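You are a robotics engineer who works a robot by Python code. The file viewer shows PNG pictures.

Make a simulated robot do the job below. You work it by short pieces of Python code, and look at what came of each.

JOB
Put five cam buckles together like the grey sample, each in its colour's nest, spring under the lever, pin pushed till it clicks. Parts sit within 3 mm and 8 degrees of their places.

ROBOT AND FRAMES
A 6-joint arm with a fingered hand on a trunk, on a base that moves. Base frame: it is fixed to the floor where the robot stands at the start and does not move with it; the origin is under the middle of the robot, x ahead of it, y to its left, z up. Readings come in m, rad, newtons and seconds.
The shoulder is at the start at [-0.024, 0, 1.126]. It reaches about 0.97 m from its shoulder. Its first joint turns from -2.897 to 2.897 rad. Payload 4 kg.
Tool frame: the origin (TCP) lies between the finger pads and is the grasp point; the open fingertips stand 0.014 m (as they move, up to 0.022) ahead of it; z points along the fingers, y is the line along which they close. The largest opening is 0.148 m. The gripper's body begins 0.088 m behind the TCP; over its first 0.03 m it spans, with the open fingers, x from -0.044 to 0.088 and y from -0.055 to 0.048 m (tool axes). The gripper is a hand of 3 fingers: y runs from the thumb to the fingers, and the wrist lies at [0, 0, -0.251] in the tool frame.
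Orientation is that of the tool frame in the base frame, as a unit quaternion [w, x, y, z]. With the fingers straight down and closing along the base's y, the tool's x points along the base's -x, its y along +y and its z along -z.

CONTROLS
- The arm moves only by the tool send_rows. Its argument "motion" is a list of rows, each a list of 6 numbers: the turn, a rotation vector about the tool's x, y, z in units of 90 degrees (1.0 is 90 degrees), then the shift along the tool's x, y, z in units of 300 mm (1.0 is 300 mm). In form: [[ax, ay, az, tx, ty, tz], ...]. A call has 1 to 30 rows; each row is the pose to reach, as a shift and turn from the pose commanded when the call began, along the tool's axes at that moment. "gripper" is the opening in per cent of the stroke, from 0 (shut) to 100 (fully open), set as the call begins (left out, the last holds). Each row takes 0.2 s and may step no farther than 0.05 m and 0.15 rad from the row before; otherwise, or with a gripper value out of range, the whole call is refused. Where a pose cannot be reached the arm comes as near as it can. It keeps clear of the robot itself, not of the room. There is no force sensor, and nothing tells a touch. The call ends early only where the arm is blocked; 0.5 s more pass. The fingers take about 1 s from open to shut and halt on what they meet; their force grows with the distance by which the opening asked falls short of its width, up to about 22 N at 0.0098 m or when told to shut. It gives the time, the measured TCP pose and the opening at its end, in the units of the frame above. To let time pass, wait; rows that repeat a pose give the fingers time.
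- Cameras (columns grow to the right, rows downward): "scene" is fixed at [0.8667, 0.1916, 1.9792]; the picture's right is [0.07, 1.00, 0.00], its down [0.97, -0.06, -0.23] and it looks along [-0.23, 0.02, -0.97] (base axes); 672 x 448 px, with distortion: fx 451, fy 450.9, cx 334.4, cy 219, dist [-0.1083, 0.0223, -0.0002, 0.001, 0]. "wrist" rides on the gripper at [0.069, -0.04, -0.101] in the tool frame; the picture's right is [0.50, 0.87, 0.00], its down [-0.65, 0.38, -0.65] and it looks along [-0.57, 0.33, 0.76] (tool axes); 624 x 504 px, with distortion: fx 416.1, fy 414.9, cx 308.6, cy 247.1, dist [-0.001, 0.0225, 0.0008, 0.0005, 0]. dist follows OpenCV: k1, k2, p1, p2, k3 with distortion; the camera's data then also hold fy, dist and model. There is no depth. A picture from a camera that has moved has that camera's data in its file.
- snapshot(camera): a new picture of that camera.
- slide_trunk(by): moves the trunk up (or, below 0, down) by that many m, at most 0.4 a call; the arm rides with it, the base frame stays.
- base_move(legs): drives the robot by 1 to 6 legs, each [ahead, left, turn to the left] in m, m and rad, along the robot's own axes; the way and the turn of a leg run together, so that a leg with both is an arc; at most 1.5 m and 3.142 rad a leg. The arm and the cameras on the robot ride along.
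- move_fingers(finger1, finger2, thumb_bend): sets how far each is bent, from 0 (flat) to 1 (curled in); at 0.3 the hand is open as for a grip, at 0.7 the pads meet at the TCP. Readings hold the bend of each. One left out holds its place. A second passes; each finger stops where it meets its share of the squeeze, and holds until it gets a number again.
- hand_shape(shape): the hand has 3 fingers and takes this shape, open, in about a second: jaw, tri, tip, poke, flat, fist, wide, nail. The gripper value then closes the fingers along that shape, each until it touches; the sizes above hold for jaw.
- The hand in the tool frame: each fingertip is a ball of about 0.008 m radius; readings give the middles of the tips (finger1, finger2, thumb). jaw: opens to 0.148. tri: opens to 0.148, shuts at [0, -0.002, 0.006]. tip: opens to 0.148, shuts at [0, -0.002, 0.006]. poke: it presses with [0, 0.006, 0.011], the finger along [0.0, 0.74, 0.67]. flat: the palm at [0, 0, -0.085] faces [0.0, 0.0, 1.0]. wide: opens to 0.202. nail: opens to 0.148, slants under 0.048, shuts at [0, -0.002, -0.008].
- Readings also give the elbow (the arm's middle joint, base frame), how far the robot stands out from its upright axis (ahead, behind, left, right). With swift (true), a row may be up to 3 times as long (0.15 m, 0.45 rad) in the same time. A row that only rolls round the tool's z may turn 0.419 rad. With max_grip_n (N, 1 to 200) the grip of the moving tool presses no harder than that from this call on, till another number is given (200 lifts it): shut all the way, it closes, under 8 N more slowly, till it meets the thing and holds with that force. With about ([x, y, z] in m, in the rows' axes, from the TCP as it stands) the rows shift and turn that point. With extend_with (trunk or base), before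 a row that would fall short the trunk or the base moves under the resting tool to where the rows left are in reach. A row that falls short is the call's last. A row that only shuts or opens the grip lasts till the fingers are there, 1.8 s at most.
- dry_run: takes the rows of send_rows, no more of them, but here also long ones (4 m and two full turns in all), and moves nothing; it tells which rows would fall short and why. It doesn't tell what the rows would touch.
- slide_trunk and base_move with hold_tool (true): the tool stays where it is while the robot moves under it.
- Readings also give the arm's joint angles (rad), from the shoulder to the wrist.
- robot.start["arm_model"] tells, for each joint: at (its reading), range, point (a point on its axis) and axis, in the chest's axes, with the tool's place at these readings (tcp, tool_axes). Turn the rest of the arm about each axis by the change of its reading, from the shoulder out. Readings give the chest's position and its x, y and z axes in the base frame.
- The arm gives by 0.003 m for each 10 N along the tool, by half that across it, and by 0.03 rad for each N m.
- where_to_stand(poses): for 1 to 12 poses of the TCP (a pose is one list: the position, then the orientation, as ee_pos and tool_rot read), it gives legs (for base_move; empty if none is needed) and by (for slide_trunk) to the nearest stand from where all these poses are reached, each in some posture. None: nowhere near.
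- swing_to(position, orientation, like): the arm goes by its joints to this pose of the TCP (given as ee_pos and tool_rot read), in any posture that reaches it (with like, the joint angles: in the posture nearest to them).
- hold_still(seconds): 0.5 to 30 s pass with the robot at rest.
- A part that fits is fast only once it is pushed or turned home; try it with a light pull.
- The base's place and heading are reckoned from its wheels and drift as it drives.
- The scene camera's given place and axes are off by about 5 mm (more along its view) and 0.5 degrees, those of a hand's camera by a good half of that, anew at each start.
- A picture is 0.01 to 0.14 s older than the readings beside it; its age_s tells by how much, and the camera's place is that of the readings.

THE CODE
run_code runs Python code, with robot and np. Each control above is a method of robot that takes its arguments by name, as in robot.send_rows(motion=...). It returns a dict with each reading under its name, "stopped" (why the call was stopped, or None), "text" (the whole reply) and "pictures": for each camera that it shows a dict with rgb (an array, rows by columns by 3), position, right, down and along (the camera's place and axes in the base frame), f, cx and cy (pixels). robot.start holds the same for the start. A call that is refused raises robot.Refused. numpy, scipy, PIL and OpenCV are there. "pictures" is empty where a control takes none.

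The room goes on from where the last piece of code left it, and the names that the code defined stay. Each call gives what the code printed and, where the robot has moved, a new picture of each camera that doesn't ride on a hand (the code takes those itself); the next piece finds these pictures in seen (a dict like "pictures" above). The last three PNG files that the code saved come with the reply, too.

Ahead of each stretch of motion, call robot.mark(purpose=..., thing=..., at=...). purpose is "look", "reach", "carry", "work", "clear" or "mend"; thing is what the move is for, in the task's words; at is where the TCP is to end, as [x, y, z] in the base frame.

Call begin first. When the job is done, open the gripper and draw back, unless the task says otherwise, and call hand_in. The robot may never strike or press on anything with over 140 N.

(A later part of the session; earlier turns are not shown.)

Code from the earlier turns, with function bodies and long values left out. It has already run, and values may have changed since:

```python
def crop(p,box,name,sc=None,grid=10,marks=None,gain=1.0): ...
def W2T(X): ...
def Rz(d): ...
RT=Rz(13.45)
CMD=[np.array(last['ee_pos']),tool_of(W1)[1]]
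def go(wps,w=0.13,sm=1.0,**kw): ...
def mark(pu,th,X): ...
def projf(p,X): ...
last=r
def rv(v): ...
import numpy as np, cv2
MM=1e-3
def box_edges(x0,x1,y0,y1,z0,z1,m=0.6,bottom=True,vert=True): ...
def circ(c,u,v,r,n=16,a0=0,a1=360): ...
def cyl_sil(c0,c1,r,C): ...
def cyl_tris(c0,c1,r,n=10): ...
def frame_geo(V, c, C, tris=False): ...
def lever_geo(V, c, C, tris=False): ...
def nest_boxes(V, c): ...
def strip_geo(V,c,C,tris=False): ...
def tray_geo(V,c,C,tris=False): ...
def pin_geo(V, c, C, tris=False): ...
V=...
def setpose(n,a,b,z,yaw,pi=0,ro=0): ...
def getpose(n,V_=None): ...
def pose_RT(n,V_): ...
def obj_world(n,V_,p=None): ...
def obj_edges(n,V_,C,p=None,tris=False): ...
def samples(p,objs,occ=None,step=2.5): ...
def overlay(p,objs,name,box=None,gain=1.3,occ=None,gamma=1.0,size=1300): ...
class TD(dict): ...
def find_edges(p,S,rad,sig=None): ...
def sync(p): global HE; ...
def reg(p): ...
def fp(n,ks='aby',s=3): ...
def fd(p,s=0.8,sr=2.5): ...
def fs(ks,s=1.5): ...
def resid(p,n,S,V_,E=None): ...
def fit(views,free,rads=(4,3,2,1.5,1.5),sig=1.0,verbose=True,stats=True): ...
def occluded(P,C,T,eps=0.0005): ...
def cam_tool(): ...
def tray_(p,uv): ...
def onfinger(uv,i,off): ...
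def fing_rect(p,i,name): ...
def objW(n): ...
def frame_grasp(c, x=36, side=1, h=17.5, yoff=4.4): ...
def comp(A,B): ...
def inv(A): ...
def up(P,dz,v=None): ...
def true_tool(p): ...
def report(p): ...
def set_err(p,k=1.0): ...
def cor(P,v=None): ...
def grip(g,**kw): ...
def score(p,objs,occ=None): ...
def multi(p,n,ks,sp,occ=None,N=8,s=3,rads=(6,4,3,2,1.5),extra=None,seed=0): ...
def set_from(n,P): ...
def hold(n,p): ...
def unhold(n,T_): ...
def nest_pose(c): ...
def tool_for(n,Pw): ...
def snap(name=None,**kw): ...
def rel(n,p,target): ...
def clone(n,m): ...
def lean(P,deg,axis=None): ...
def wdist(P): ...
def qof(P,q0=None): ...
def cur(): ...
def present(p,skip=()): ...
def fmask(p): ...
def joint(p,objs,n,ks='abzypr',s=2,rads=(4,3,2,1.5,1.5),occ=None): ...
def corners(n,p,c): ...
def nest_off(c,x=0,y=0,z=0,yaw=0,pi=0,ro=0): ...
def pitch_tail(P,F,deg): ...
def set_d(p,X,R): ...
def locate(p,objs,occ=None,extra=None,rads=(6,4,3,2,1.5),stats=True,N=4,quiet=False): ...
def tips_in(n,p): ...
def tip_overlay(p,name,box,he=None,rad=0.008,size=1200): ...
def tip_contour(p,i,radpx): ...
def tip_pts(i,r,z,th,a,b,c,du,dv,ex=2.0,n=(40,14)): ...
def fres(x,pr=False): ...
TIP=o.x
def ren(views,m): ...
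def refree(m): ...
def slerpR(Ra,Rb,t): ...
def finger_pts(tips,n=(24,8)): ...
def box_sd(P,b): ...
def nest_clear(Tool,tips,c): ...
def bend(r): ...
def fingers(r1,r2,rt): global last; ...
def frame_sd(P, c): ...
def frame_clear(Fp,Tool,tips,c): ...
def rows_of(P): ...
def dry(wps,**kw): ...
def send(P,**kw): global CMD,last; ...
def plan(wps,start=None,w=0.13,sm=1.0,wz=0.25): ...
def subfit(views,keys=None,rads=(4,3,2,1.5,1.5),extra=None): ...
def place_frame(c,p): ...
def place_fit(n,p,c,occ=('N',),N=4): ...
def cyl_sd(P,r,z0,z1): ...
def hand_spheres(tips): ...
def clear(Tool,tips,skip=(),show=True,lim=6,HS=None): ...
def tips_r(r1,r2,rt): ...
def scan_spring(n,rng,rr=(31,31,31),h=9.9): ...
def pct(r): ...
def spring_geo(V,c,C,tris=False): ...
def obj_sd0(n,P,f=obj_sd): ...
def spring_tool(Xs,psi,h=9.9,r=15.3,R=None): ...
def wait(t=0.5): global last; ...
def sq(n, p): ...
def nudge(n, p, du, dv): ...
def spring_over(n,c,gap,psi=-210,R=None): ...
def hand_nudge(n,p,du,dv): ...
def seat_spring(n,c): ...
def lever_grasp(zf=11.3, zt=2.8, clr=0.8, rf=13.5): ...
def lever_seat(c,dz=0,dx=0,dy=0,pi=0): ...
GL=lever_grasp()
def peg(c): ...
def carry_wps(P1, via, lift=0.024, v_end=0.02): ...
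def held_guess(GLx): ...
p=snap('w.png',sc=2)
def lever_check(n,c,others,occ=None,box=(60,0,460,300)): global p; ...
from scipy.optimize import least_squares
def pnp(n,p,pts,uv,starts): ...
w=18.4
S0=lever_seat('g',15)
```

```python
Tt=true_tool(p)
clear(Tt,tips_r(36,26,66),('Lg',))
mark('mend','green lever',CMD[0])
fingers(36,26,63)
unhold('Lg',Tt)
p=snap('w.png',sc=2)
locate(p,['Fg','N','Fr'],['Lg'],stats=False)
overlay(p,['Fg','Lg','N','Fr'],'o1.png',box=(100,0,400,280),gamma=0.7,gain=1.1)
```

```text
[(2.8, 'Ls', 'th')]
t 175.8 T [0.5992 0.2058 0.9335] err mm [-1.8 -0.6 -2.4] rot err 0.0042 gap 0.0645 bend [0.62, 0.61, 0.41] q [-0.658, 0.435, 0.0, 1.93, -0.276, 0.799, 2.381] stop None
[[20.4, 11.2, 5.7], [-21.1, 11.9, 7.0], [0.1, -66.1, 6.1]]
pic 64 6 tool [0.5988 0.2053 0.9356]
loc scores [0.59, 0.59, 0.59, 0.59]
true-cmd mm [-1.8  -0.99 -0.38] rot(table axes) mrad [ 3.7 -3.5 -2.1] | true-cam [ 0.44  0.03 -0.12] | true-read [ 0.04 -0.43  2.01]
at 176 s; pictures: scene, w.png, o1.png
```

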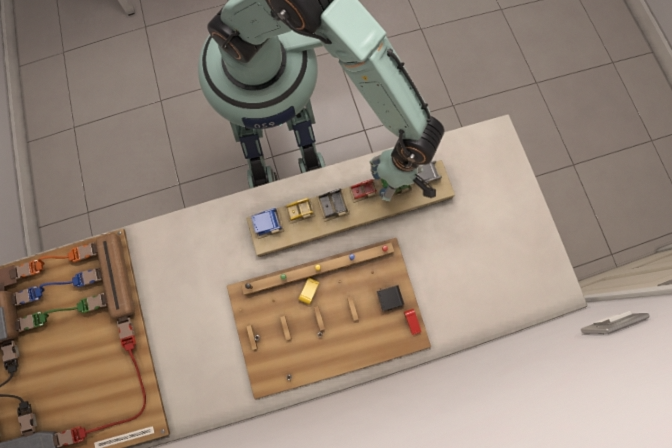

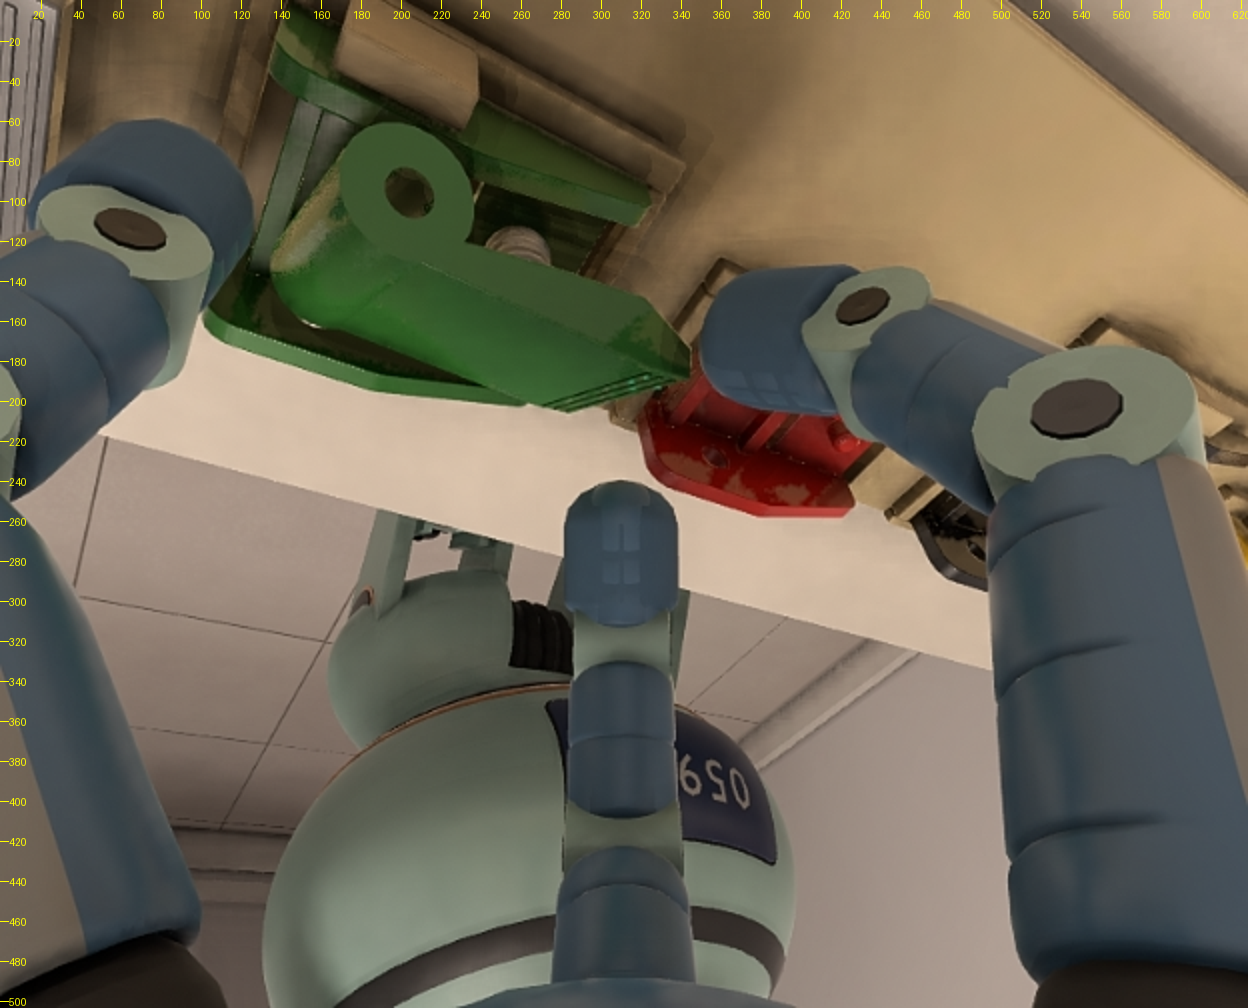

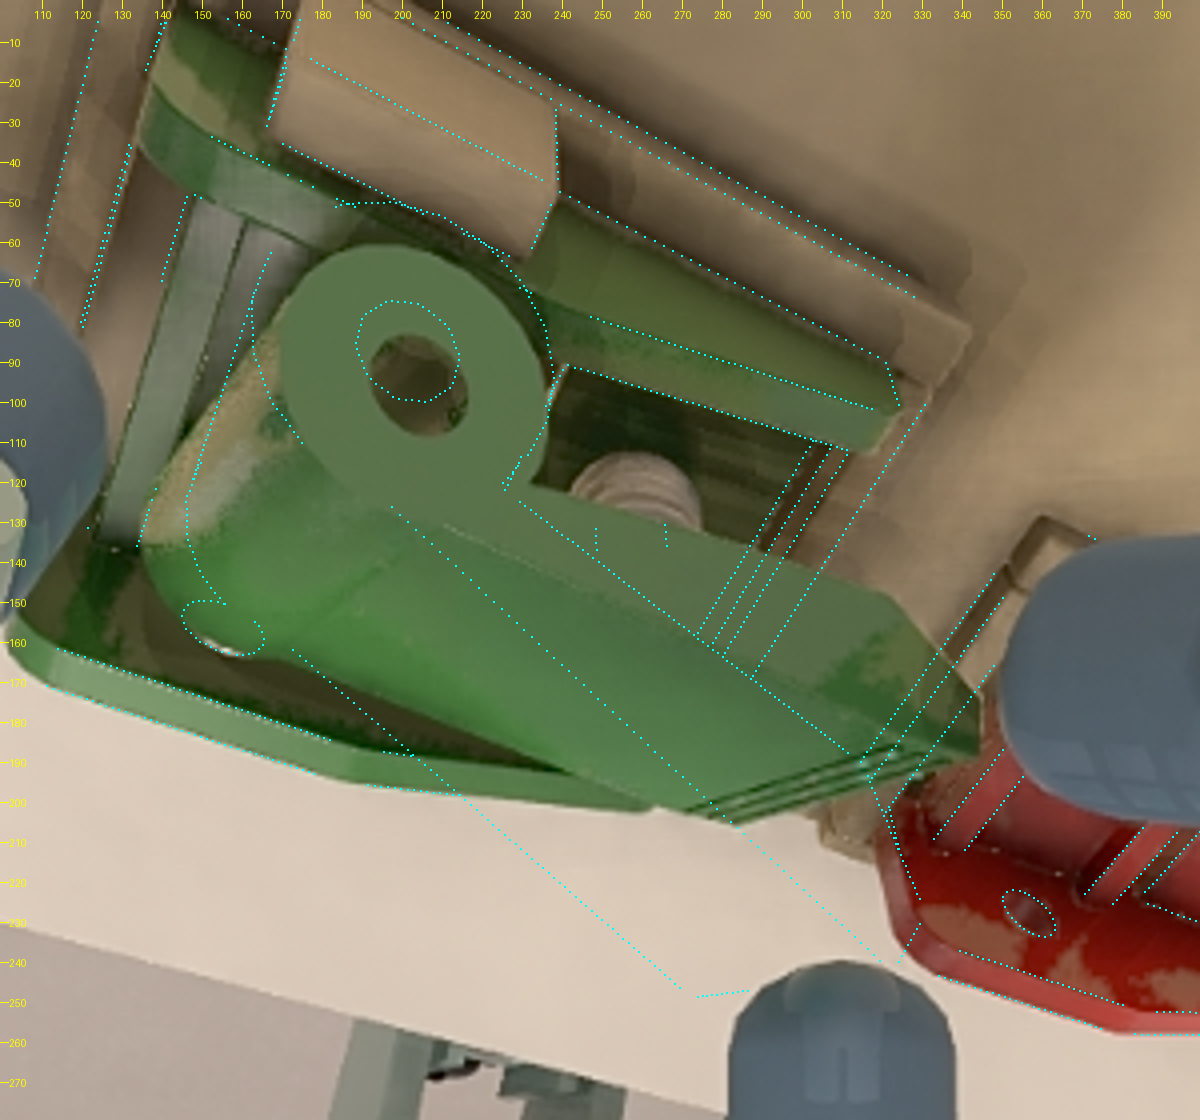

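```python
p=snap('w.png',sc=2)
locate(p,['Fg','N','Fr'],['Lg'],stats=False)
pnp('Lg',p,[(0,-w,0),(-47.5,-w,14.4),(-47.5,w,14.4),(-47.5,-w,9.4),(-8.3,-w,3.4)],[(204,96),(344,188.5),(284,206),(344.5,174),(232,120)],[(S0[0],S0[1]@rv(np.array([r_,0,0]))) for r_ in(-0.8,-0.4)])
multi(p,'Lg','abzypr',[.3,.3,.3,.5,.5,.5],occ=['Fg'],N=4,s=2,rads=(4,3,2,1.5))
locate(p,['Fg','N','Fr'],['Lg'],stats=False,extra=fp('Fg','aby',0.7))
D=rel('Lg',p,lever_seat('g',0));print(tips_in('Lg',p))
overlay(p,['Fg','Lg','N','Fr'],'o1.png',box=(100,0,400,280),gamma=0.7,gain=1.1)
G=comp(objW('Lg'),GL);print(W2T(G[0]),qof(G),wdist(G));clear(G,tips_r(13.5,13.5,70))
```

```text
pic 65 6 tool [0.5988 0.2053 0.9356]
loc scores [0.59, 0.59, 0.59, 0.59]
true-cmd mm [-1.79 -0.99 -0.38] rot(table axes) mrad [ 3.7 -3.4 -2.2] | true-cam [ 0.45  0.04 -0.12] | true-read [ 0.05 -0.43  2.01]
pnp res [-0.3  0.8 -0.2  0.5 -0.1 -0.   0.2 -0.3  0.3 -1. ]
Lg scores [np.float64(0.55), np.float64(0.55), np.float64(0.54), np.float64(0.53)] -> [601.65 247.66 914.15  90.21 -10.38 -36.12]
loc scores [0.68, 0.67, 0.67, 0.67]
true-cmd mm [-1.76 -1.02 -0.47] rot(table axes) mrad [ 3.3 -2.  -2.3] | true-cam [ 0.48  0.01 -0.21] | true-read [ 0.08 -0.46  1.93]
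Lg vs place: xyz mm [-1.8  -3.38  9.63] yaw,pitch,roll [ -0.32 -10.38 -36.12]
[[-50.3 -30.   10.8]
 [-51.3   3.6  35.2]
 [ 22.6   1.8   2.6]]
[0.5921 0.1959 0.9182] (array([-0.62,  0.26,  0.  ,  2.3 , -0.89,  0.23,  3.  ]), np.float64(0.0643)) 0.3096
[(-1.9, 'Fr', 'f2'), (-0.8, 'Fr', 'f1'), (0.0, 'N', 'f2'), (0.8, 'Lg', 'f2'), (0.8, 'Lg', 'f1'), (0.8, 'Fr', 'f2k'), (2.3, 'Lg', 'th'), (4.0, 'N', 'f2k'), (5.9, 'N', 'f1')]
at 176 s; pictures: w.png, o1.png
```

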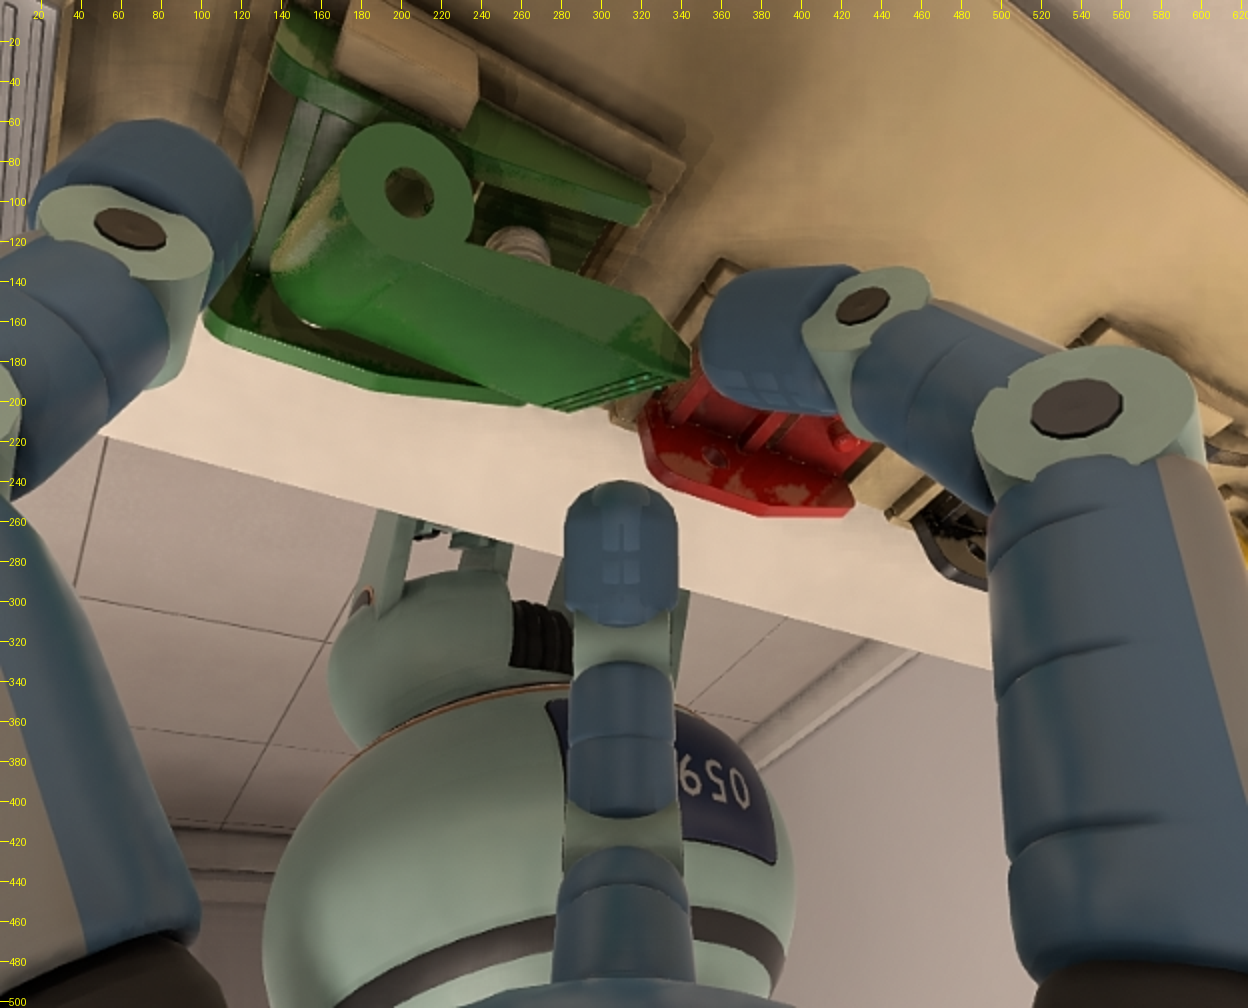

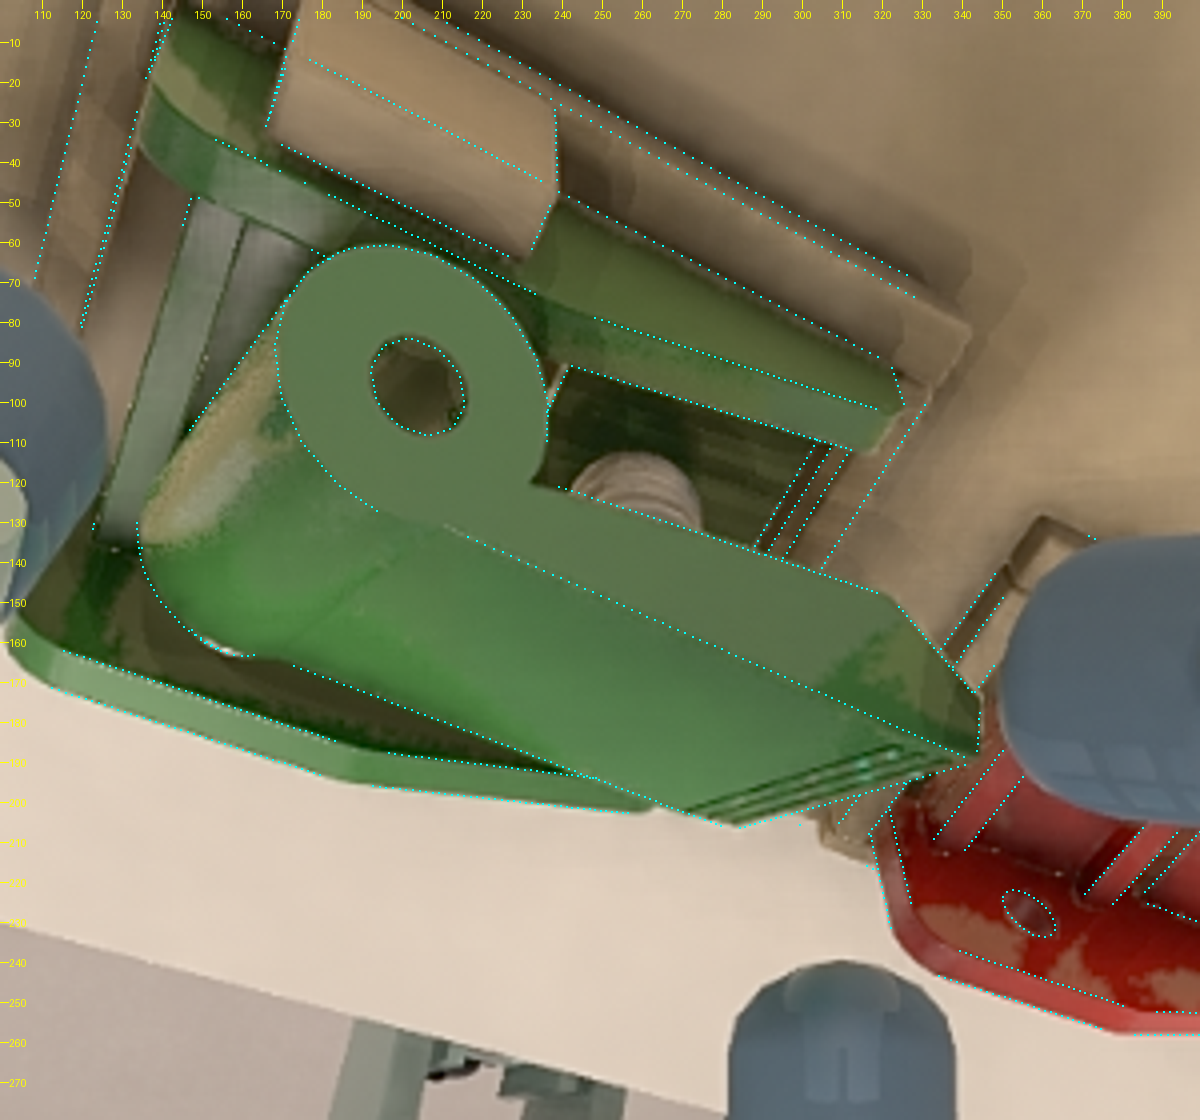

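```python
def lever_grasp2(ro=0,yaw=0,dy=0,zf=11.9,zt=2.8,clr=0.8,rf=13.5):
    X,R=lever_grasp(zf,zt,clr,rf);F_=X+R@np.array([0,rf/2,6])*MM;ax=R[:,1]
    Q=rv(ax*np.radians(ro));R2=Rz(yaw)@Q@R
    return F_+np.array([0,dy,0])*MM-R2@np.array([0,rf/2,6])*MM,R2
res=[]
for ro in [-12,-15,-18,-22]:
  for rf in [9.5,11.5]:
    for dy in [-2,0,2]:
      for zf in [11.9,12.9]:
        g=lever_grasp2(ro,0,dy,zf,2.8,0.3,rf);G=comp(objW('Lg'),g)
        o1=clear(G,tips_r(rf,rf,70),('Lg',),False)[0]
        q,e=qof(G)
        Gp=comp(lever_seat('g',1.5,pi=3),(g[0]+np.array([4.0,0,0])*MM,g[1]))
        tH=tips_r(rf,rf,60.5);tH[:2,1]+=0.0028
        o2=clear(Gp,tH,('Lg',),False)[0];o3=clear(Gp,tips_r(20,20,65),('Lg',),False)[0]
        print(ro,rf,dy,zf,'pick',round(o1[0],1),o1[1:],q[4:],e,'| seat',round(o2[0],1),o2[1:],'open',round(o3[0],1),o3[1:])
```

```text
-12 9.5 -2 11.9 pick -3.0 ('Fr', 'f2k') [-0.84  0.24  3.  ] 0.0246 | seat 2.7 ('Fr', 'f1') open 3.3 ('Ls', 'thk')
-12 9.5 -2 12.9 pick -2.1 ('Fr', 'f2k') [-0.84  0.26  3.  ] 0.0248 | seat 2.8 ('Fg', 'th') open 3.1 ('Ls', 'thk')
-12 9.5 0 11.9 pick -1.9 ('Fr', 'f2') [-0.84  0.24  3.  ] 0.0252 | seat 2.5 ('Fr', 'f1') open 3.3 ('Ls', 'thk')
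-12 9.5 0 12.9 pick -1.4 ('Fr', 'f2') [-0.83  0.26  3.  ] 0.0255 | seat 2.7 ('Fr', 'f1') open 3.2 ('Ls', 'thk')
-12 9.5 2 11.9 pick -1.7 ('Fr', 'f2') [-0.84  0.24  3.  ] 0.0258 | seat 2.2 ('Fr', 'f1') open 2.6 ('Fr', 'f1')
-12 9.5 2 12.9 pick -1.7 ('Fr', 'f2') [-0.83  0.26  3.  ] 0.0261 | seat 2.7 ('Fr', 'f1') open 2.8 ('Fr', 'f1')
-12 11.5 -2 11.9 pick -1.8 ('Fr', 'f2') [-0.84  0.25  3.  ] 0.0246 | seat 2.8 ('Fg', 'th') open 2.3 ('Ls', 'thk')
-12 11.5 -2 12.9 pick -1.4 ('Fr', 'f2') [-0.83  0.26  3.  ] 0.0248 | seat 2.9 ('Fg', 'th') open 2.2 ('Ls', 'thk')
-12 11.5 0 11.9 pick -1.7 ('Fr', 'f2') [-0.84  0.24  3.  ] 0.0252 | seat 2.5 ('Fr', 'f1') open 2.3 ('Ls', 'thk')
-12 11.5 0 12.9 pick -1.7 ('Fr', 'f2') [-0.83  0.26  3.  ] 0.0255 | seat 2.7 ('Fr', 'f1') open 2.2 ('Ls', 'thk')
-12 11.5 2 11.9 pick -1.4 ('Fr', 'f1') [-0.84  0.24  3.  ] 0.0258 | seat 2.3 ('Fr', 'f1') open 2.3 ('Ls', 'thk')
-12 11.5 2 12.9 pick -1.9 ('Fr', 'f2') [-0.83  0.26  3.  ] 0.0261 | seat 2.5 ('Fr', 'f1') open 2.2 ('Ls', 'thk')
-15 9.5 -2 11.9 pick -2.6 ('Fr', 'f2k') [-0.83  0.25  3.  ] 0.0148 | seat 2.5 ('Fr', 'f1') open 3.3 ('Ls', 'th')
-15 9.5 -2 12.9 pick -1.6 ('Fr', 'f2k') [-0.82  0.27  3.  ] 0.015 | seat 2.6 ('Fr', 'f1') open 3.2 ('Ls', 'thk')
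-15 9.5 0 11.9 pick -1.6 ('Fr', 'f2') [-0.83  0.25  3.  ] 0.0154 | seat 2.0 ('Fr', 'f1') open 3.4 ('Ls', 'th')
-15 9.5 0 12.9 pick -1.6 ('Fr', 'f2') [-0.82  0.26  3.  ] 0.0157 | seat 2.5 ('Fr', 'f1') open 3.2 ('Ls', 'thk')
-15 9.5 2 11.9 pick -1.5 ('Fr', 'f2') [-0.83  0.24  3.  ] 0.016 | seat 1.7 ('Fr', 'f1') open 2.1 ('Fr', 'f1')
-15 9.5 2 12.9 pick -2.0 ('Fr', 'f2') [-0.82  0.26  3.  ] 0.0163 | seat 2.5 ('Fr', 'f1') open 2.3 ('Fr', 'f1')
-15 11.5 -2 11.9 pick -1.5 ('Fr', 'f2') [-0.83  0.25  3.  ] 0.0148 | seat 2.7 ('Fg', 'th') open 2.4 ('Ls', 'thk')
-15 11.5 -2 12.9 pick -1.6 ('Fr', 'f2') [-0.82  0.27  3.  ] 0.015 | seat 2.8 ('Fg', 'th') open 2.2 ('Ls', 'thk')
-15 11.5 0 11.9 pick -1.5 ('Fr', 'f2') [-0.83  0.25  3.  ] 0.0154 | seat 2.3 ('Fr', 'f1') open 2.4 ('Ls', 'thk')
-15 11.5 0 12.9 pick -1.9 ('Fr', 'f2') [-0.82  0.27  3.  ] 0.0157 | seat 2.3 ('Fr', 'f1') open 2.2 ('Ls', 'thk')
-15 11.5 2 11.9 pick -1.5 ('Fr', 'f2') [-0.83  0.25  3.  ] 0.016 | seat 1.7 ('Fr', 'f1') open 2.4 ('Ls', 'thk')
-15 11.5 2 12.9 pick -1.9 ('Fr', 'f2') [-0.82  0.26  3.  ] 0.0163 | seat 2.3 ('Fr', 'f1') open 2.2 ('Ls', 'thk')
-18 9.5 -2 11.9 pick -2.2 ('Fr', 'f2k') [-0.82  0.25  3.  ] 0.005 | seat 2.4 ('Fr', 'f1') open 3.4 ('Ls', 'th')
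-18 9.5 -2 12.9 pick -1.7 ('Fr', 'f2') [-0.81  0.27  3.  ] 0.0052 | seat 2.3 ('Fr', 'f1') open 3.3 ('Ls', 'thk')
-18 9.5 0 11.9 pick -1.3 ('Fr', 'f1') [-0.82  0.25  3.  ] 0.0056 | seat 1.6 ('Fr', 'f1') open 3.1 ('Fr', 'f1')
-18 9.5 0 12.9 pick -1.8 ('Fr', 'f1') [-0.81  0.27  3.  ] 0.0059 | seat 2.2 ('Fr', 'f1') open 3.1 ('Fr', 'f1')
-18 9.5 2 11.9 pick -1.7 ('Fr', 'f2') [-0.82  0.25  3.  ] 0.0062 | seat 1.4 ('Fr', 'f1') open 1.6 ('Fr', 'f1')
-18 9.5 2 12.9 pick -1.7 ('Fr', 'f2') [-0.81  0.27  3.  ] 0.0065 | seat 2.1 ('Fr', 'f1') open 1.7 ('Fr', 'f1')
-18 11.5 -2 11.9 pick -1.2 ('Fr', 'f2') [-0.82  0.25  3.  ] 0.005 | seat 2.6 ('Fg', 'th') open 2.4 ('Ls', 'thk')
-18 11.5 -2 12.9 pick -1.7 ('Fr', 'f2') [-0.81  0.27  3.  ] 0.0053 | seat 2.7 ('Fg', 'th') open 2.3 ('Ls', 'thk')
-18 11.5 0 11.9 pick -1.8 ('Fr', 'f2') [-0.82  0.25  3.  ] 0.0056 | seat 2.2 ('Fr', 'f1') open 2.4 ('Ls', 'thk')
-18 11.5 0 12.9 pick -1.7 ('Fr', 'f1') [-0.81  0.27  3.  ] 0.0059 | seat 2.2 ('Fr', 'f1') open 2.3 ('Ls', 'thk')
-18 11.5 2 11.9 pick -1.6 ('Fr', 'f2') [-0.82  0.25  3.  ] 0.0062 | seat 1.3 ('Fr', 'f1') open 2.0 ('Fr', 'f1')
-18 11.5 2 12.9 pick -2.0 ('Fr', 'f1') [-0.81  0.27  3.  ] 0.0065 | seat 1.7 ('Fr', 'f1') open 2.0 ('Fr', 'f1')
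-22 9.5 -2 11.9 pick -1.3 ('Fr', 'f2') [-0.59  0.27  2.76] 0.0 | seat 2.3 ('Fr', 'f1') open 3.4 ('Fg', 'th')
-22 9.5 -2 12.9 pick -2.0 ('Fr', 'f2') [-0.6   0.29  2.78] 0.0 | seat 2.2 ('Fr', 'f1') open 3.3 ('Fg', 'th')
-22 9.5 0 11.9 pick -1.4 ('Fr', 'f1') [-0.6   0.27  2.78] 0.0 | seat 1.3 ('Fr', 'f1') open 2.5 ('Fr', 'f1')
-22 9.5 0 12.9 pick -1.9 ('Fr', 'f1') [-0.61  0.29  2.8 ] 0.0 | seat 1.5 ('Fr', 'f1') open 2.5 ('Fr', 'f1')
-22 9.5 2 11.9 pick -2.0 ('Fr', 'f2') [-0.61  0.27  2.79] 0.0 | seat 1.0 ('Fr', 'f1') open 0.9 ('Fr', 'f1')
-22 9.5 2 12.9 pick -1.8 ('Fr', 'f1') [-0.63  0.28  2.82] 0.0 | seat 1.5 ('Fr', 'f1') open 0.9 ('Fr', 'f1')
-22 11.5 -2 11.9 pick -1.1 ('Fr', 'f2') [-0.59  0.28  2.76] 0.0 | seat 2.4 ('Fr', 'f1') open 2.5 ('Ls', 'th')
-22 11.5 -2 12.9 pick -1.2 ('Fr', 'f2') [-0.6   0.29  2.79] 0.0 | seat 2.4 ('Fr', 'f1') open 2.4 ('Ls', 'thk')
-22 11.5 0 11.9 pick -1.8 ('Fr', 'f2') [-0.6   0.27  2.78] 0.0 | seat 2.1 ('Fr', 'f1') open 2.5 ('Ls', 'th')
-22 11.5 0 12.9 pick -1.7 ('Fr', 'f1') [-0.61  0.29  2.8 ] 0.0 | seat 2.0 ('Fr', 'f1') open 2.4 ('Ls', 'thk')
-22 11.5 2 11.9 pick -1.8 ('Fr', 'f2') [-0.61  0.27  2.79] 0.0 | seat 1.1 ('Fr', 'f1') open 1.3 ('Fr', 'f1')
-22 11.5 2 12.9 pick -2.0 ('Fr', 'f1') [-0.62  0.29  2.82] 0.0 | seat 1.1 ('Fr', 'f1') open 1.3 ('Fr', 'f1')
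at 176 s; pictures: none, as the robot has not moved
```

```python
print(TIP)
for ro,rf,dy,zf,clr in [(-20,11.5,-2,11.9,0.3),(-20,9.5,0,11.9,0.3),(-20,11.5,-2,11.9,-2.5),(-20,11.5,-5,11.9,0.3),(-20,13.5,-4,11.9,0.3)]:
    g=lever_grasp2(ro,0,dy,zf,2.8,clr,rf);G=comp(objW('Lg'),g);print(ro,rf,dy,zf,clr,qof(G))
    clear(G,tips_r(rf,rf,70))
    D=comp(inv(objW('Fr')),G);print(((tips_r(rf,rf,70)@D[1].T+D[0])/MM).round(1).tolist(), ((tips_r(rf,rf,70)@g[1].T+g[0])/MM).round(1).tolist())
```

```text
[ 9.8831  9.9391  7.3915 -0.7377 -1.5682 10.0092  9.8187  7.2874 -0.9949 -1.8151  1.9957 -1.3582  0.3191 -2.1315 -7.0639 29.6907 48.224  -8.5785 15.5394
 30.0312]
-20 11.5 -2 11.9 0.3 (array([-0.63,  0.3 ,  0.  ,  2.28, -0.77,  0.26,  2.95]), np.float64(0.0))
[(-1.1, 'Fr', 'f1'), (-1.1, 'Fr', 'f2'), (-0.6, 'Fr', 'f2k'), (0.5, 'Lg', 'f2'), (1.2, 'Lg', 'f1'), (1.7, 'Lg', 'th'), (4.4, 'N', 'f1')]
[[36.1, -13.9, 25.6], [38.1, 5.2, 20.3], [112.4, -10.3, 29.1]] [[-57.5, -11.4, 8.5], [-56.6, 7.4, 15.3], [18.1, -2.0, 2.5]]
-20 9.5 0 11.9 0.3 (array([-0.63,  0.3 ,  0.  ,  2.28, -0.78,  0.25,  2.97]), np.float64(0.0))
[(-1.4, 'Fr', 'f1'), (-1.2, 'Fr', 'f2'), (-1.1, 'Fr', 'f2k'), (0.6, 'Lg', 'f2'), (0.7, 'Lg', 'th'), (1.1, 'Lg', 'f1'), (3.6, 'N', 'f1'), (5.6, 'N', 'f2')]
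[[36.5, -10.6, 24.0], [38.1, 5.2, 19.6], [111.6, -8.6, 27.8]] [[-57.4, -7.7, 9.1], [-56.7, 7.7, 14.7], [17.1, 0.0, 2.7]]
-20 11.5 -2 11.9 -2.5 (array([-0.64,  0.3 ,  0.  ,  2.27, -0.76,  0.26,  2.95]), np.float64(0.0))
[(-1.7, 'Lg', 'f2'), (-1.6, 'Lg', 'f1'), (-1.0, 'Fr', 'f2'), (0.4, 'Fr', 'f1'), (0.4, 'Fr', 'f2k'), (4.4, 'Lg', 'th'), (5.2, 'Ls', 'th')]
[[38.9, -13.9, 26.1], [40.8, 5.2, 20.8], [115.1, -10.3, 29.6]] [[-54.7, -11.4, 8.5], [-53.8, 7.4, 15.3], [20.9, -2.0, 2.5]]
-20 11.5 -5 11.9 0.3 (array([-0.63,  0.3 ,  0.  ,  2.27, -0.74,  0.26,  2.92]), np.float64(0.0))
[(-1.5, 'Fr', 'f2'), (-1.2, 'Fr', 'f1'), (-1.1, 'Fr', 'f2k'), (0.5, 'Lg', 'f2'), (1.2, 'Lg', 'f1'), (1.7, 'Lg', 'th'), (5.0, 'N', 'f1')]
[[35.8, -16.3, 27.4], [37.7, 2.8, 22.0], [112.0, -12.7, 30.8]] [[-57.5, -14.4, 8.5], [-56.6, 4.4, 15.3], [18.1, -5.0, 2.5]]
-20 13.5 -4 11.9 0.3 (array([-0.63,  0.3 ,  0.  ,  2.27, -0.75,  0.26,  2.93]), np.float64(0.0))
[(-1.1, 'Fr', 'f2'), (-0.5, 'Fr', 'f1'), (0.0, 'Fr', 'f2k'), (0.5, 'Lg', 'f2'), (1.3, 'Lg', 'f1'), (2.6, 'Lg', 'th'), (4.9, 'N', 'f1')]
[[35.7, -17.1, 27.3], [38.0, 5.3, 21.0], [113.1, -12.0, 30.3]] [[-57.5, -15.0, 7.9], [-56.6, 7.0, 15.9], [19.1, -4.0, 2.4]]
at 176 s; pictures: none, as the robot has not moved
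```

```python
Fr=objW('Fr');wr_=V['wr']/2
mk=[]
for Rr_ in (6,8):
    a_=np.linspace(0,np.pi/2,5);pts=np.c_[29-Rr_+Rr_*np.cos(a_),np.full(5,wr_),23-Rr_+Rr_*np.sin(a_)]
    mk+=list(projf(p,pts*MM@Fr[1].T+Fr[0]))
Fg=objW('Fg');wg_=V['wg']/2
for Rr_ in (6,8):
    a_=np.linspace(0,np.pi/2,5);pts=np.c_[29-Rr_+Rr_*np.cos(a_),np.full(5,wg_),23-Rr_+Rr_*np.sin(a_)]
    mk+=list(projf(p,pts*MM@Fg[1].T+Fg[0]))
crop(p,(295,190,365,260),'o1.png',marks=mk)
crop(p,(85,125,155,195),'o2.png',marks=mk)
```

```text
at 176 s; pictures: o1.png, o2.png
```

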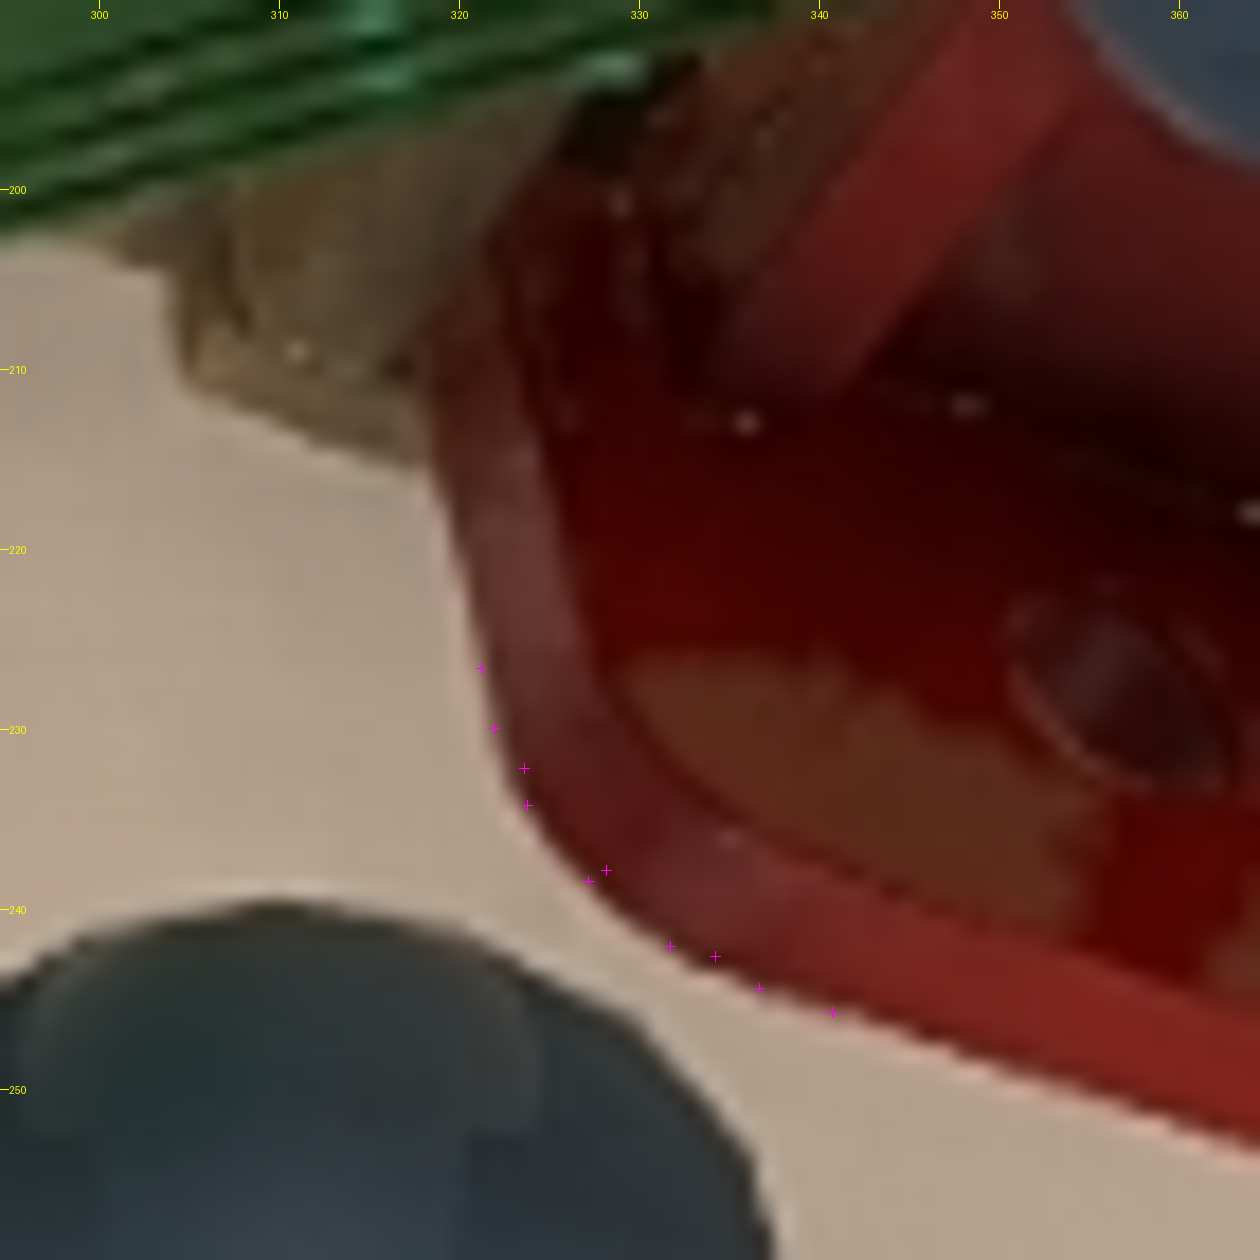

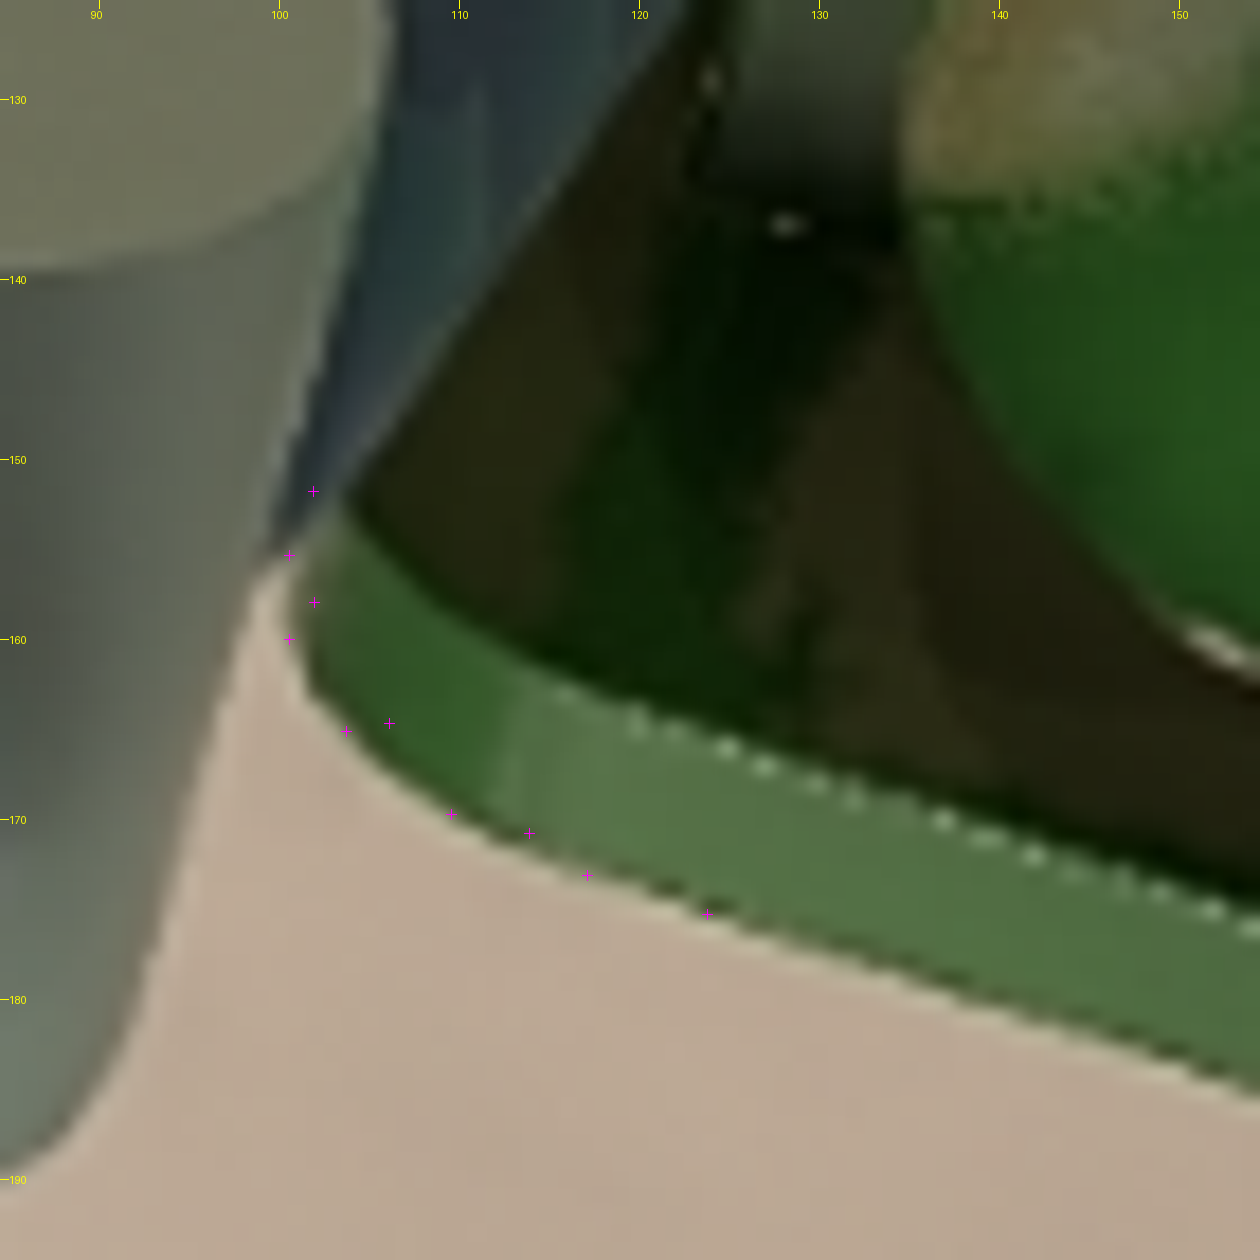

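```python
def frame_sd(P,c):
    w=V['w'+c]/2;x=P[:,0]+29;y=P[:,1];z=P[:,2];o={}
    q2=np.c_[x-52,z-17];dr=np.linalg.norm(np.maximum(q2,0),axis=1)+np.minimum(q2.max(1),0)-6
    d2=np.max([dr,-x,(z-13-x/3)*0.949],0)
    for nm,sg in (('wall+',1),('wall-',-1)):
        q=np.c_[d2,np.abs(y-sg*(w-2))-2]
        o[nm]=np.linalg.norm(np.maximum(q,0),axis=1)+np.minimum(q.max(1),0)
    Q=np.c_[x,y,z]
    o['floor']=box_sd(Q,(2,24,-w,w,0,3.2));o['rib']=np.minimum(box_sd(Q,(30,34,-w,w,0,8)),box_sd(Q,(50,54,-w,w,0,8)))
    q=np.c_[np.hypot(x-13,y)-3,z-10];o['peg']=np.linalg.norm(np.maximum(q,0),axis=1)+np.minimum(q.max(1),0)
    return o
res=[]
for ro in [-19.5]:
  for rf in [9.5,11,13]:
    for dy in [-6,-4,-2,0]:
      for zt in [0,2.8]:
       for yaw in [0]:
        g=lever_grasp2(ro,yaw,dy,11.9,zt,0.0,rf);G=comp(objW('Lg'),g)
        o1=clear(G,tips_r(rf,rf,70),('Lg',),False)[0]
        q,e=qof(G)
        print(ro,rf,dy,zt,'pick',round(o1[0],1),o1[1:],q[4:],e)
```

```text
-19.5 9.5 -6 0 pick -1.0 ('Fr', 'f2') [-0.79  0.31  3.  ] 0.0
-19.5 9.5 -6 2.8 pick -1.4 ('Fr', 'f2') [-0.78  0.26  2.96] 0.0
-19.5 9.5 -4 0 pick -1.1 ('Fr', 'f2') [-0.79  0.3   3.  ] 0.0005
-19.5 9.5 -4 2.8 pick -1.3 ('Fr', 'f2') [-0.8   0.25  2.98] 0.0
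-19.5 9.5 -2 0 pick -1.5 ('Fr', 'f2') [-0.79  0.3   3.  ] 0.0012
-19.5 9.5 -2 2.8 pick -1.2 ('Fr', 'f2') [-0.82  0.25  3.  ] 0.0
-19.5 9.5 0 0 pick -1.4 ('Fr', 'f1') [-0.79  0.3   3.  ] 0.0018
-19.5 9.5 0 2.8 pick -1.3 ('Fr', 'f1') [-0.81  0.25  3.  ] 0.0007
-19.5 11 -6 0 pick -1.1 ('Fr', 'f2') [-0.79  0.31  3.  ] 0.0
-19.5 11 -6 2.8 pick -1.3 ('Fr', 'f2') [-0.78  0.26  2.96] 0.0
-19.5 11 -4 0 pick -1.1 ('Fr', 'f2') [-0.79  0.31  3.  ] 0.0005
-19.5 11 -4 2.8 pick -1.2 ('Fr', 'f2') [-0.8   0.26  2.98] 0.0
-19.5 11 -2 0 pick -1.3 ('Fr', 'f2') [-0.79  0.3   3.  ] 0.0012
-19.5 11 -2 2.8 pick -1.5 ('Fr', 'f2') [-0.81  0.25  3.  ] 0.0
-19.5 11 0 0 pick -1.8 ('Fr', 'f2') [-0.79  0.3   3.  ] 0.0018
-19.5 11 0 2.8 pick -1.8 ('Fr', 'f2') [-0.81  0.25  3.  ] 0.0007
-19.5 13 -6 0 pick -1.2 ('Fr', 'f2') [-0.79  0.31  3.  ] 0.0
-19.5 13 -6 2.8 pick -1.0 ('Fr', 'f2') [-0.78  0.26  2.96] 0.0
-19.5 13 -4 0 pick -1.1 ('Fr', 'f2') [-0.79  0.31  3.  ] 0.0006
-19.5 13 -4 2.8 pick -1.4 ('Fr', 'f2') [-0.8   0.26  2.98] 0.0
-19.5 13 -2 0 pick -1.9 ('Fr', 'f2') [-0.79  0.31  3.  ] 0.0012
-19.5 13 -2 2.8 pick -1.7 ('Fr', 'f2') [-0.81  0.25  3.  ] 0.0001
-19.5 13 0 0 pick -1.6 ('Fr', 'f2') [-0.79  0.3   3.  ] 0.0018
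-19.5 13 0 2.8 pick -1.3 ('Fr', 'f2') [-0.81  0.25  3.  ] 0.0007
at 176 s; pictures: none, as the robot has not moved
```

```python
for ro in [-20,-24,-28]:
  for rf in [9]:
    for dy in [-9,-7.5]:
      for zt in [1.0,2.8]:
       for clr in [0,-2]:
        g=lever_grasp2(ro,0,dy,11.9,zt,clr,rf);G=comp(objW('Lg'),g)
        o1=clear(G,tips_r(rf,rf,70),('Lg',),False)
        q,e=qof(G)
        Gp=comp(lever_seat('g',1.5,pi=3),(g[0]+np.array([4.0+clr,0,0])*MM,g[1]))
        tH=tips_r(rf,rf,60.5);tH[:2,1]+=0.0028
        o2=clear(Gp,tH,('Lg',),False)[0];o3=clear(Gp,tips_r(17,17,65),('Lg',),False)[0]
        print(ro,rf,dy,zt,clr,'pick',[(round(o[0],1),o[2]) for o in o1[:2]],q[6],e,'| seat',round(o2[0],1),o2[1:],'open',round(o3[0],1),o3[1:])
```

```text
-20 9 -9 1.0 0 pick [(-0.7, 'f2'), (1.3, 'f2k')] 2.92 0.0 | seat -1.7 ('Fg', 'th') open -0.7 ('Fg', 'th')
-20 9 -9 1.0 -2 pick [(0.8, 'f2'), (2.4, 'f2k')] 2.92 0.0 | seat -1.7 ('Fg', 'th') open -0.7 ('Fg', 'th')
-20 9 -9 2.8 0 pick [(-0.6, 'f2'), (0.9, 'f2k')] 2.89 0.0 | seat -1.5 ('Fg', 'th') open -0.7 ('Fg', 'th')
-20 9 -9 2.8 -2 pick [(0.4, 'f2'), (2.0, 'f2k')] 2.89 0.0 | seat -1.5 ('Fg', 'th') open -0.7 ('Fg', 'th')
-20 9 -7.5 1.0 0 pick [(-1.4, 'f2'), (0.6, 'f2k')] 2.93 0.0 | seat -0.8 ('Fg', 'th') open -0.2 ('Fg', 'th')
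-20 9 -7.5 1.0 -2 pick [(0.3, 'f2'), (1.8, 'f2k')] 2.93 0.0 | seat -0.8 ('Fg', 'th') open -0.2 ('Fg', 'th')
-20 9 -7.5 2.8 0 pick [(-1.7, 'f2'), (0.2, 'f2k')] 2.9 0.0 | seat -0.2 ('Fg', 'th') open 0.5 ('Fg', 'th')
-20 9 -7.5 2.8 -2 pick [(-0.0, 'f2'), (1.4, 'f2k')] 2.9 0.0 | seat -0.2 ('Fg', 'th') open 0.5 ('Fg', 'th')
-24 9 -9 1.0 0 pick [(0.6, 'f2'), (1.5, 'f1')] 2.62 0.0 | seat -1.9 ('Fg', 'th') open -0.8 ('Fg', 'th')
-24 9 -9 1.0 -2 pick [(1.9, 'f2'), (3.1, 'f1')] 2.62 0.0 | seat -1.9 ('Fg', 'th') open -0.8 ('Fg', 'th')
-24 9 -9 2.8 0 pick [(0.2, 'f2'), (1.5, 'f1')] 2.56 0.0 | seat -1.9 ('Fg', 'th') open -0.7 ('Fg', 'th')
-24 9 -9 2.8 -2 pick [(1.5, 'f2'), (3.1, 'f1')] 2.57 0.0 | seat -1.9 ('Fg', 'th') open -0.7 ('Fg', 'th')
-24 9 -7.5 1.0 0 pick [(-0.1, 'f2'), (1.0, 'f1')] 2.63 0.0 | seat -1.1 ('Fg', 'th') open -0.4 ('Fg', 'th')
-24 9 -7.5 1.0 -2 pick [(1.3, 'f2'), (2.5, 'f1')] 2.63 0.0 | seat -1.1 ('Fg', 'th') open -0.4 ('Fg', 'th')
-24 9 -7.5 2.8 0 pick [(-0.5, 'f2'), (1.0, 'f1')] 2.57 0.0 | seat -0.7 ('Fg', 'th') open -0.0 ('Fg', 'th')
-24 9 -7.5 2.8 -2 pick [(1.0, 'f2'), (2.5, 'f1')] 2.57 0.0 | seat -0.7 ('Fg', 'th') open -0.0 ('Fg', 'th')
-28 9 -9 1.0 0 pick [(1.2, 'f1'), (2.0, 'f2')] 2.4 0.0 | seat -1.9 ('Fg', 'th') open -1.1 ('Fg', 'th')
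-28 9 -9 1.0 -2 pick [(2.7, 'f1'), (3.2, 'f2')] 2.41 0.0 | seat -1.9 ('Fg', 'th') open -1.1 ('Fg', 'th')
-28 9 -9 2.8 0 pick [(1.2, 'f1'), (1.6, 'f2')] 2.34 0.0 | seat -1.9 ('Fg', 'th') open -0.6 ('Fg', 'th')
-28 9 -9 2.8 -2 pick [(2.7, 'f1'), (2.8, 'f2')] 2.35 0.0 | seat -1.9 ('Fg', 'th') open -0.6 ('Fg', 'th')
-28 9 -7.5 1.0 0 pick [(0.7, 'f1'), (0.9, 'f2')] 2.41 0.0 | seat -2.0 ('Fg', 'th') open -0.5 ('Fg', 'th')
-28 9 -7.5 1.0 -2 pick [(2.2, 'f1'), (2.3, 'f2')] 2.41 0.0 | seat -2.0 ('Fg', 'th') open -0.5 ('Fg', 'th')
-28 9 -7.5 2.8 0 pick [(0.6, 'f1'), (0.9, 'f2')] 2.35 0.0 | seat -1.0 ('Fg', 'th') open -0.5 ('Fg', 'th')
-28 9 -7.5 2.8 -2 pick [(2.1, 'f2'), (2.1, 'f1')] 2.35 0.0 | seat -1.0 ('Fg', 'th') open -0.5 ('Fg', 'th')
at 176 s; pictures: none, as the robot has not moved
```

```python
for ro,dy,yaw,zt in [(-24,-8,5,2.8),(-24,-8,7,2.8),(-22,-8,7,2.8),(-24,-7,7,3.5),(-22,-8,9,3.5)]:
    clr=-1.5;rf=9
    g=lever_grasp2(ro,yaw,dy,11.9,zt,clr,rf);G=comp(objW('Lg'),g)
    o1=clear(G,tips_r(rf,rf,69),('Lg',),False)
    q,e=qof(G)
    Gp=comp(lever_seat('g',1.5,pi=3),(g[0]+np.array([4.0+clr,0,0])*MM,g[1]))
    tH=tips_r(rf,rf,61.5);tH[:2,1]+=0.0028
    o2=clear(Gp,tH,('Lg',),False);o3=clear(Gp,tips_r(17,17,66),('Lg',),False)
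    f_=lambda o1:[(round(o[0],1),o[1],o[2]) for o in o1[:3]]
    print(ro,dy,yaw,zt,'pick',f_(o1),q[6],e,'\n   seat',f_(o2),'open',f_(o3),qof(Gp)[0][4:],((tips_r(rf,rf,69)@g[1].T+g[0])/MM).round(1).tolist())
r=robot.hold_still(seconds=0.5) if False else None
print(last['fingertips'])
```

```text
-24 -8 5 2.8 pick [(0.2, 'Fr', 'f2'), (2.3, 'Fr', 'f2k'), (2.9, 'Fr', 'f1')] 2.61 0.0 
   seat [(2.4, 'Fg', 'th'), (4.2, 'Ls', 'thk'), (5.1, 'Ls', 'th')] open [(2.3, 'Ls', 'thk'), (2.4, 'Ls', 'th'), (3.5, 'Fg', 'th')] [-0.05  1.25  2.07] [[-55.0, -15.1, 8.8], [-55.5, -0.9, 15.0], [17.4, -1.6, 2.8]]
-24 -8 7 2.8 pick [(0.1, 'Fr', 'f2'), (2.2, 'Fr', 'f2k'), (3.1, 'Fr', 'f1')] 2.62 0.0 
   seat [(2.4, 'Fg', 'th'), (4.2, 'Ls', 'thk'), (5.1, 'Ls', 'th')] open [(2.3, 'Ls', 'thk'), (2.4, 'Ls', 'th'), (3.4, 'Fg', 'th')] [-0.06  1.25  2.04] [[-54.8, -15.1, 8.8], [-55.7, -0.9, 15.0], [17.1, 0.9, 2.8]]
-22 -8 7 2.8 pick [(-0.2, 'Fr', 'f2'), (1.4, 'Fr', 'f2k'), (3.3, 'Fr', 'f1')] 2.75 0.0 
   seat [(2.5, 'Fg', 'th'), (4.6, 'Ls', 'thk'), (5.1, 'Ls', 'th')] open [(2.3, 'Ls', 'thk'), (2.4, 'Ls', 'th'), (3.5, 'Fg', 'th')] [-0.07  1.21  2.06] [[-54.7, -15.2, 9.0], [-55.8, -0.8, 14.8], [17.1, 0.9, 2.8]]
-24 -7 7 3.5 pick [(-0.5, 'Fr', 'f2'), (1.6, 'Fr', 'f2k'), (2.9, 'Fr', 'f1')] 2.6 0.0 
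   seat [(3.0, 'Fg', 'th'), (4.9, 'Ls', 'thk'), (5.2, 'Ls', 'th')] open [(2.3, 'Ls', 'thk'), (2.9, 'Ls', 'th'), (4.0, 'Fg', 'th')] [-0.05  1.24  2.04] [[-54.7, -14.1, 8.8], [-55.8, 0.1, 15.0], [17.2, 1.9, 3.5]]
-22 -8 9 3.5 pick [(-0.5, 'Fr', 'f2'), (1.1, 'Fr', 'f2k'), (3.5, 'Fr', 'f1')] 2.74 0.0 
   seat [(3.1, 'Fg', 'th'), (5.3, 'Ls', 'thk'), (5.5, 'Ls', 'th')] open [(2.4, 'Ls', 'thk'), (3.0, 'Ls', 'th'), (4.0, 'Fg', 'th')] [-0.08  1.2   2.03] [[-54.4, -15.2, 9.0], [-56.1, -0.8, 14.8], [16.9, 3.4, 3.5]]
[[0.0204, 0.0112, 0.0057], [-0.0211, 0.0119, 0.007], [0.0001, -0.0661, 0.0061]]
at 176 s; pictures: none, as the robot has not moved
```

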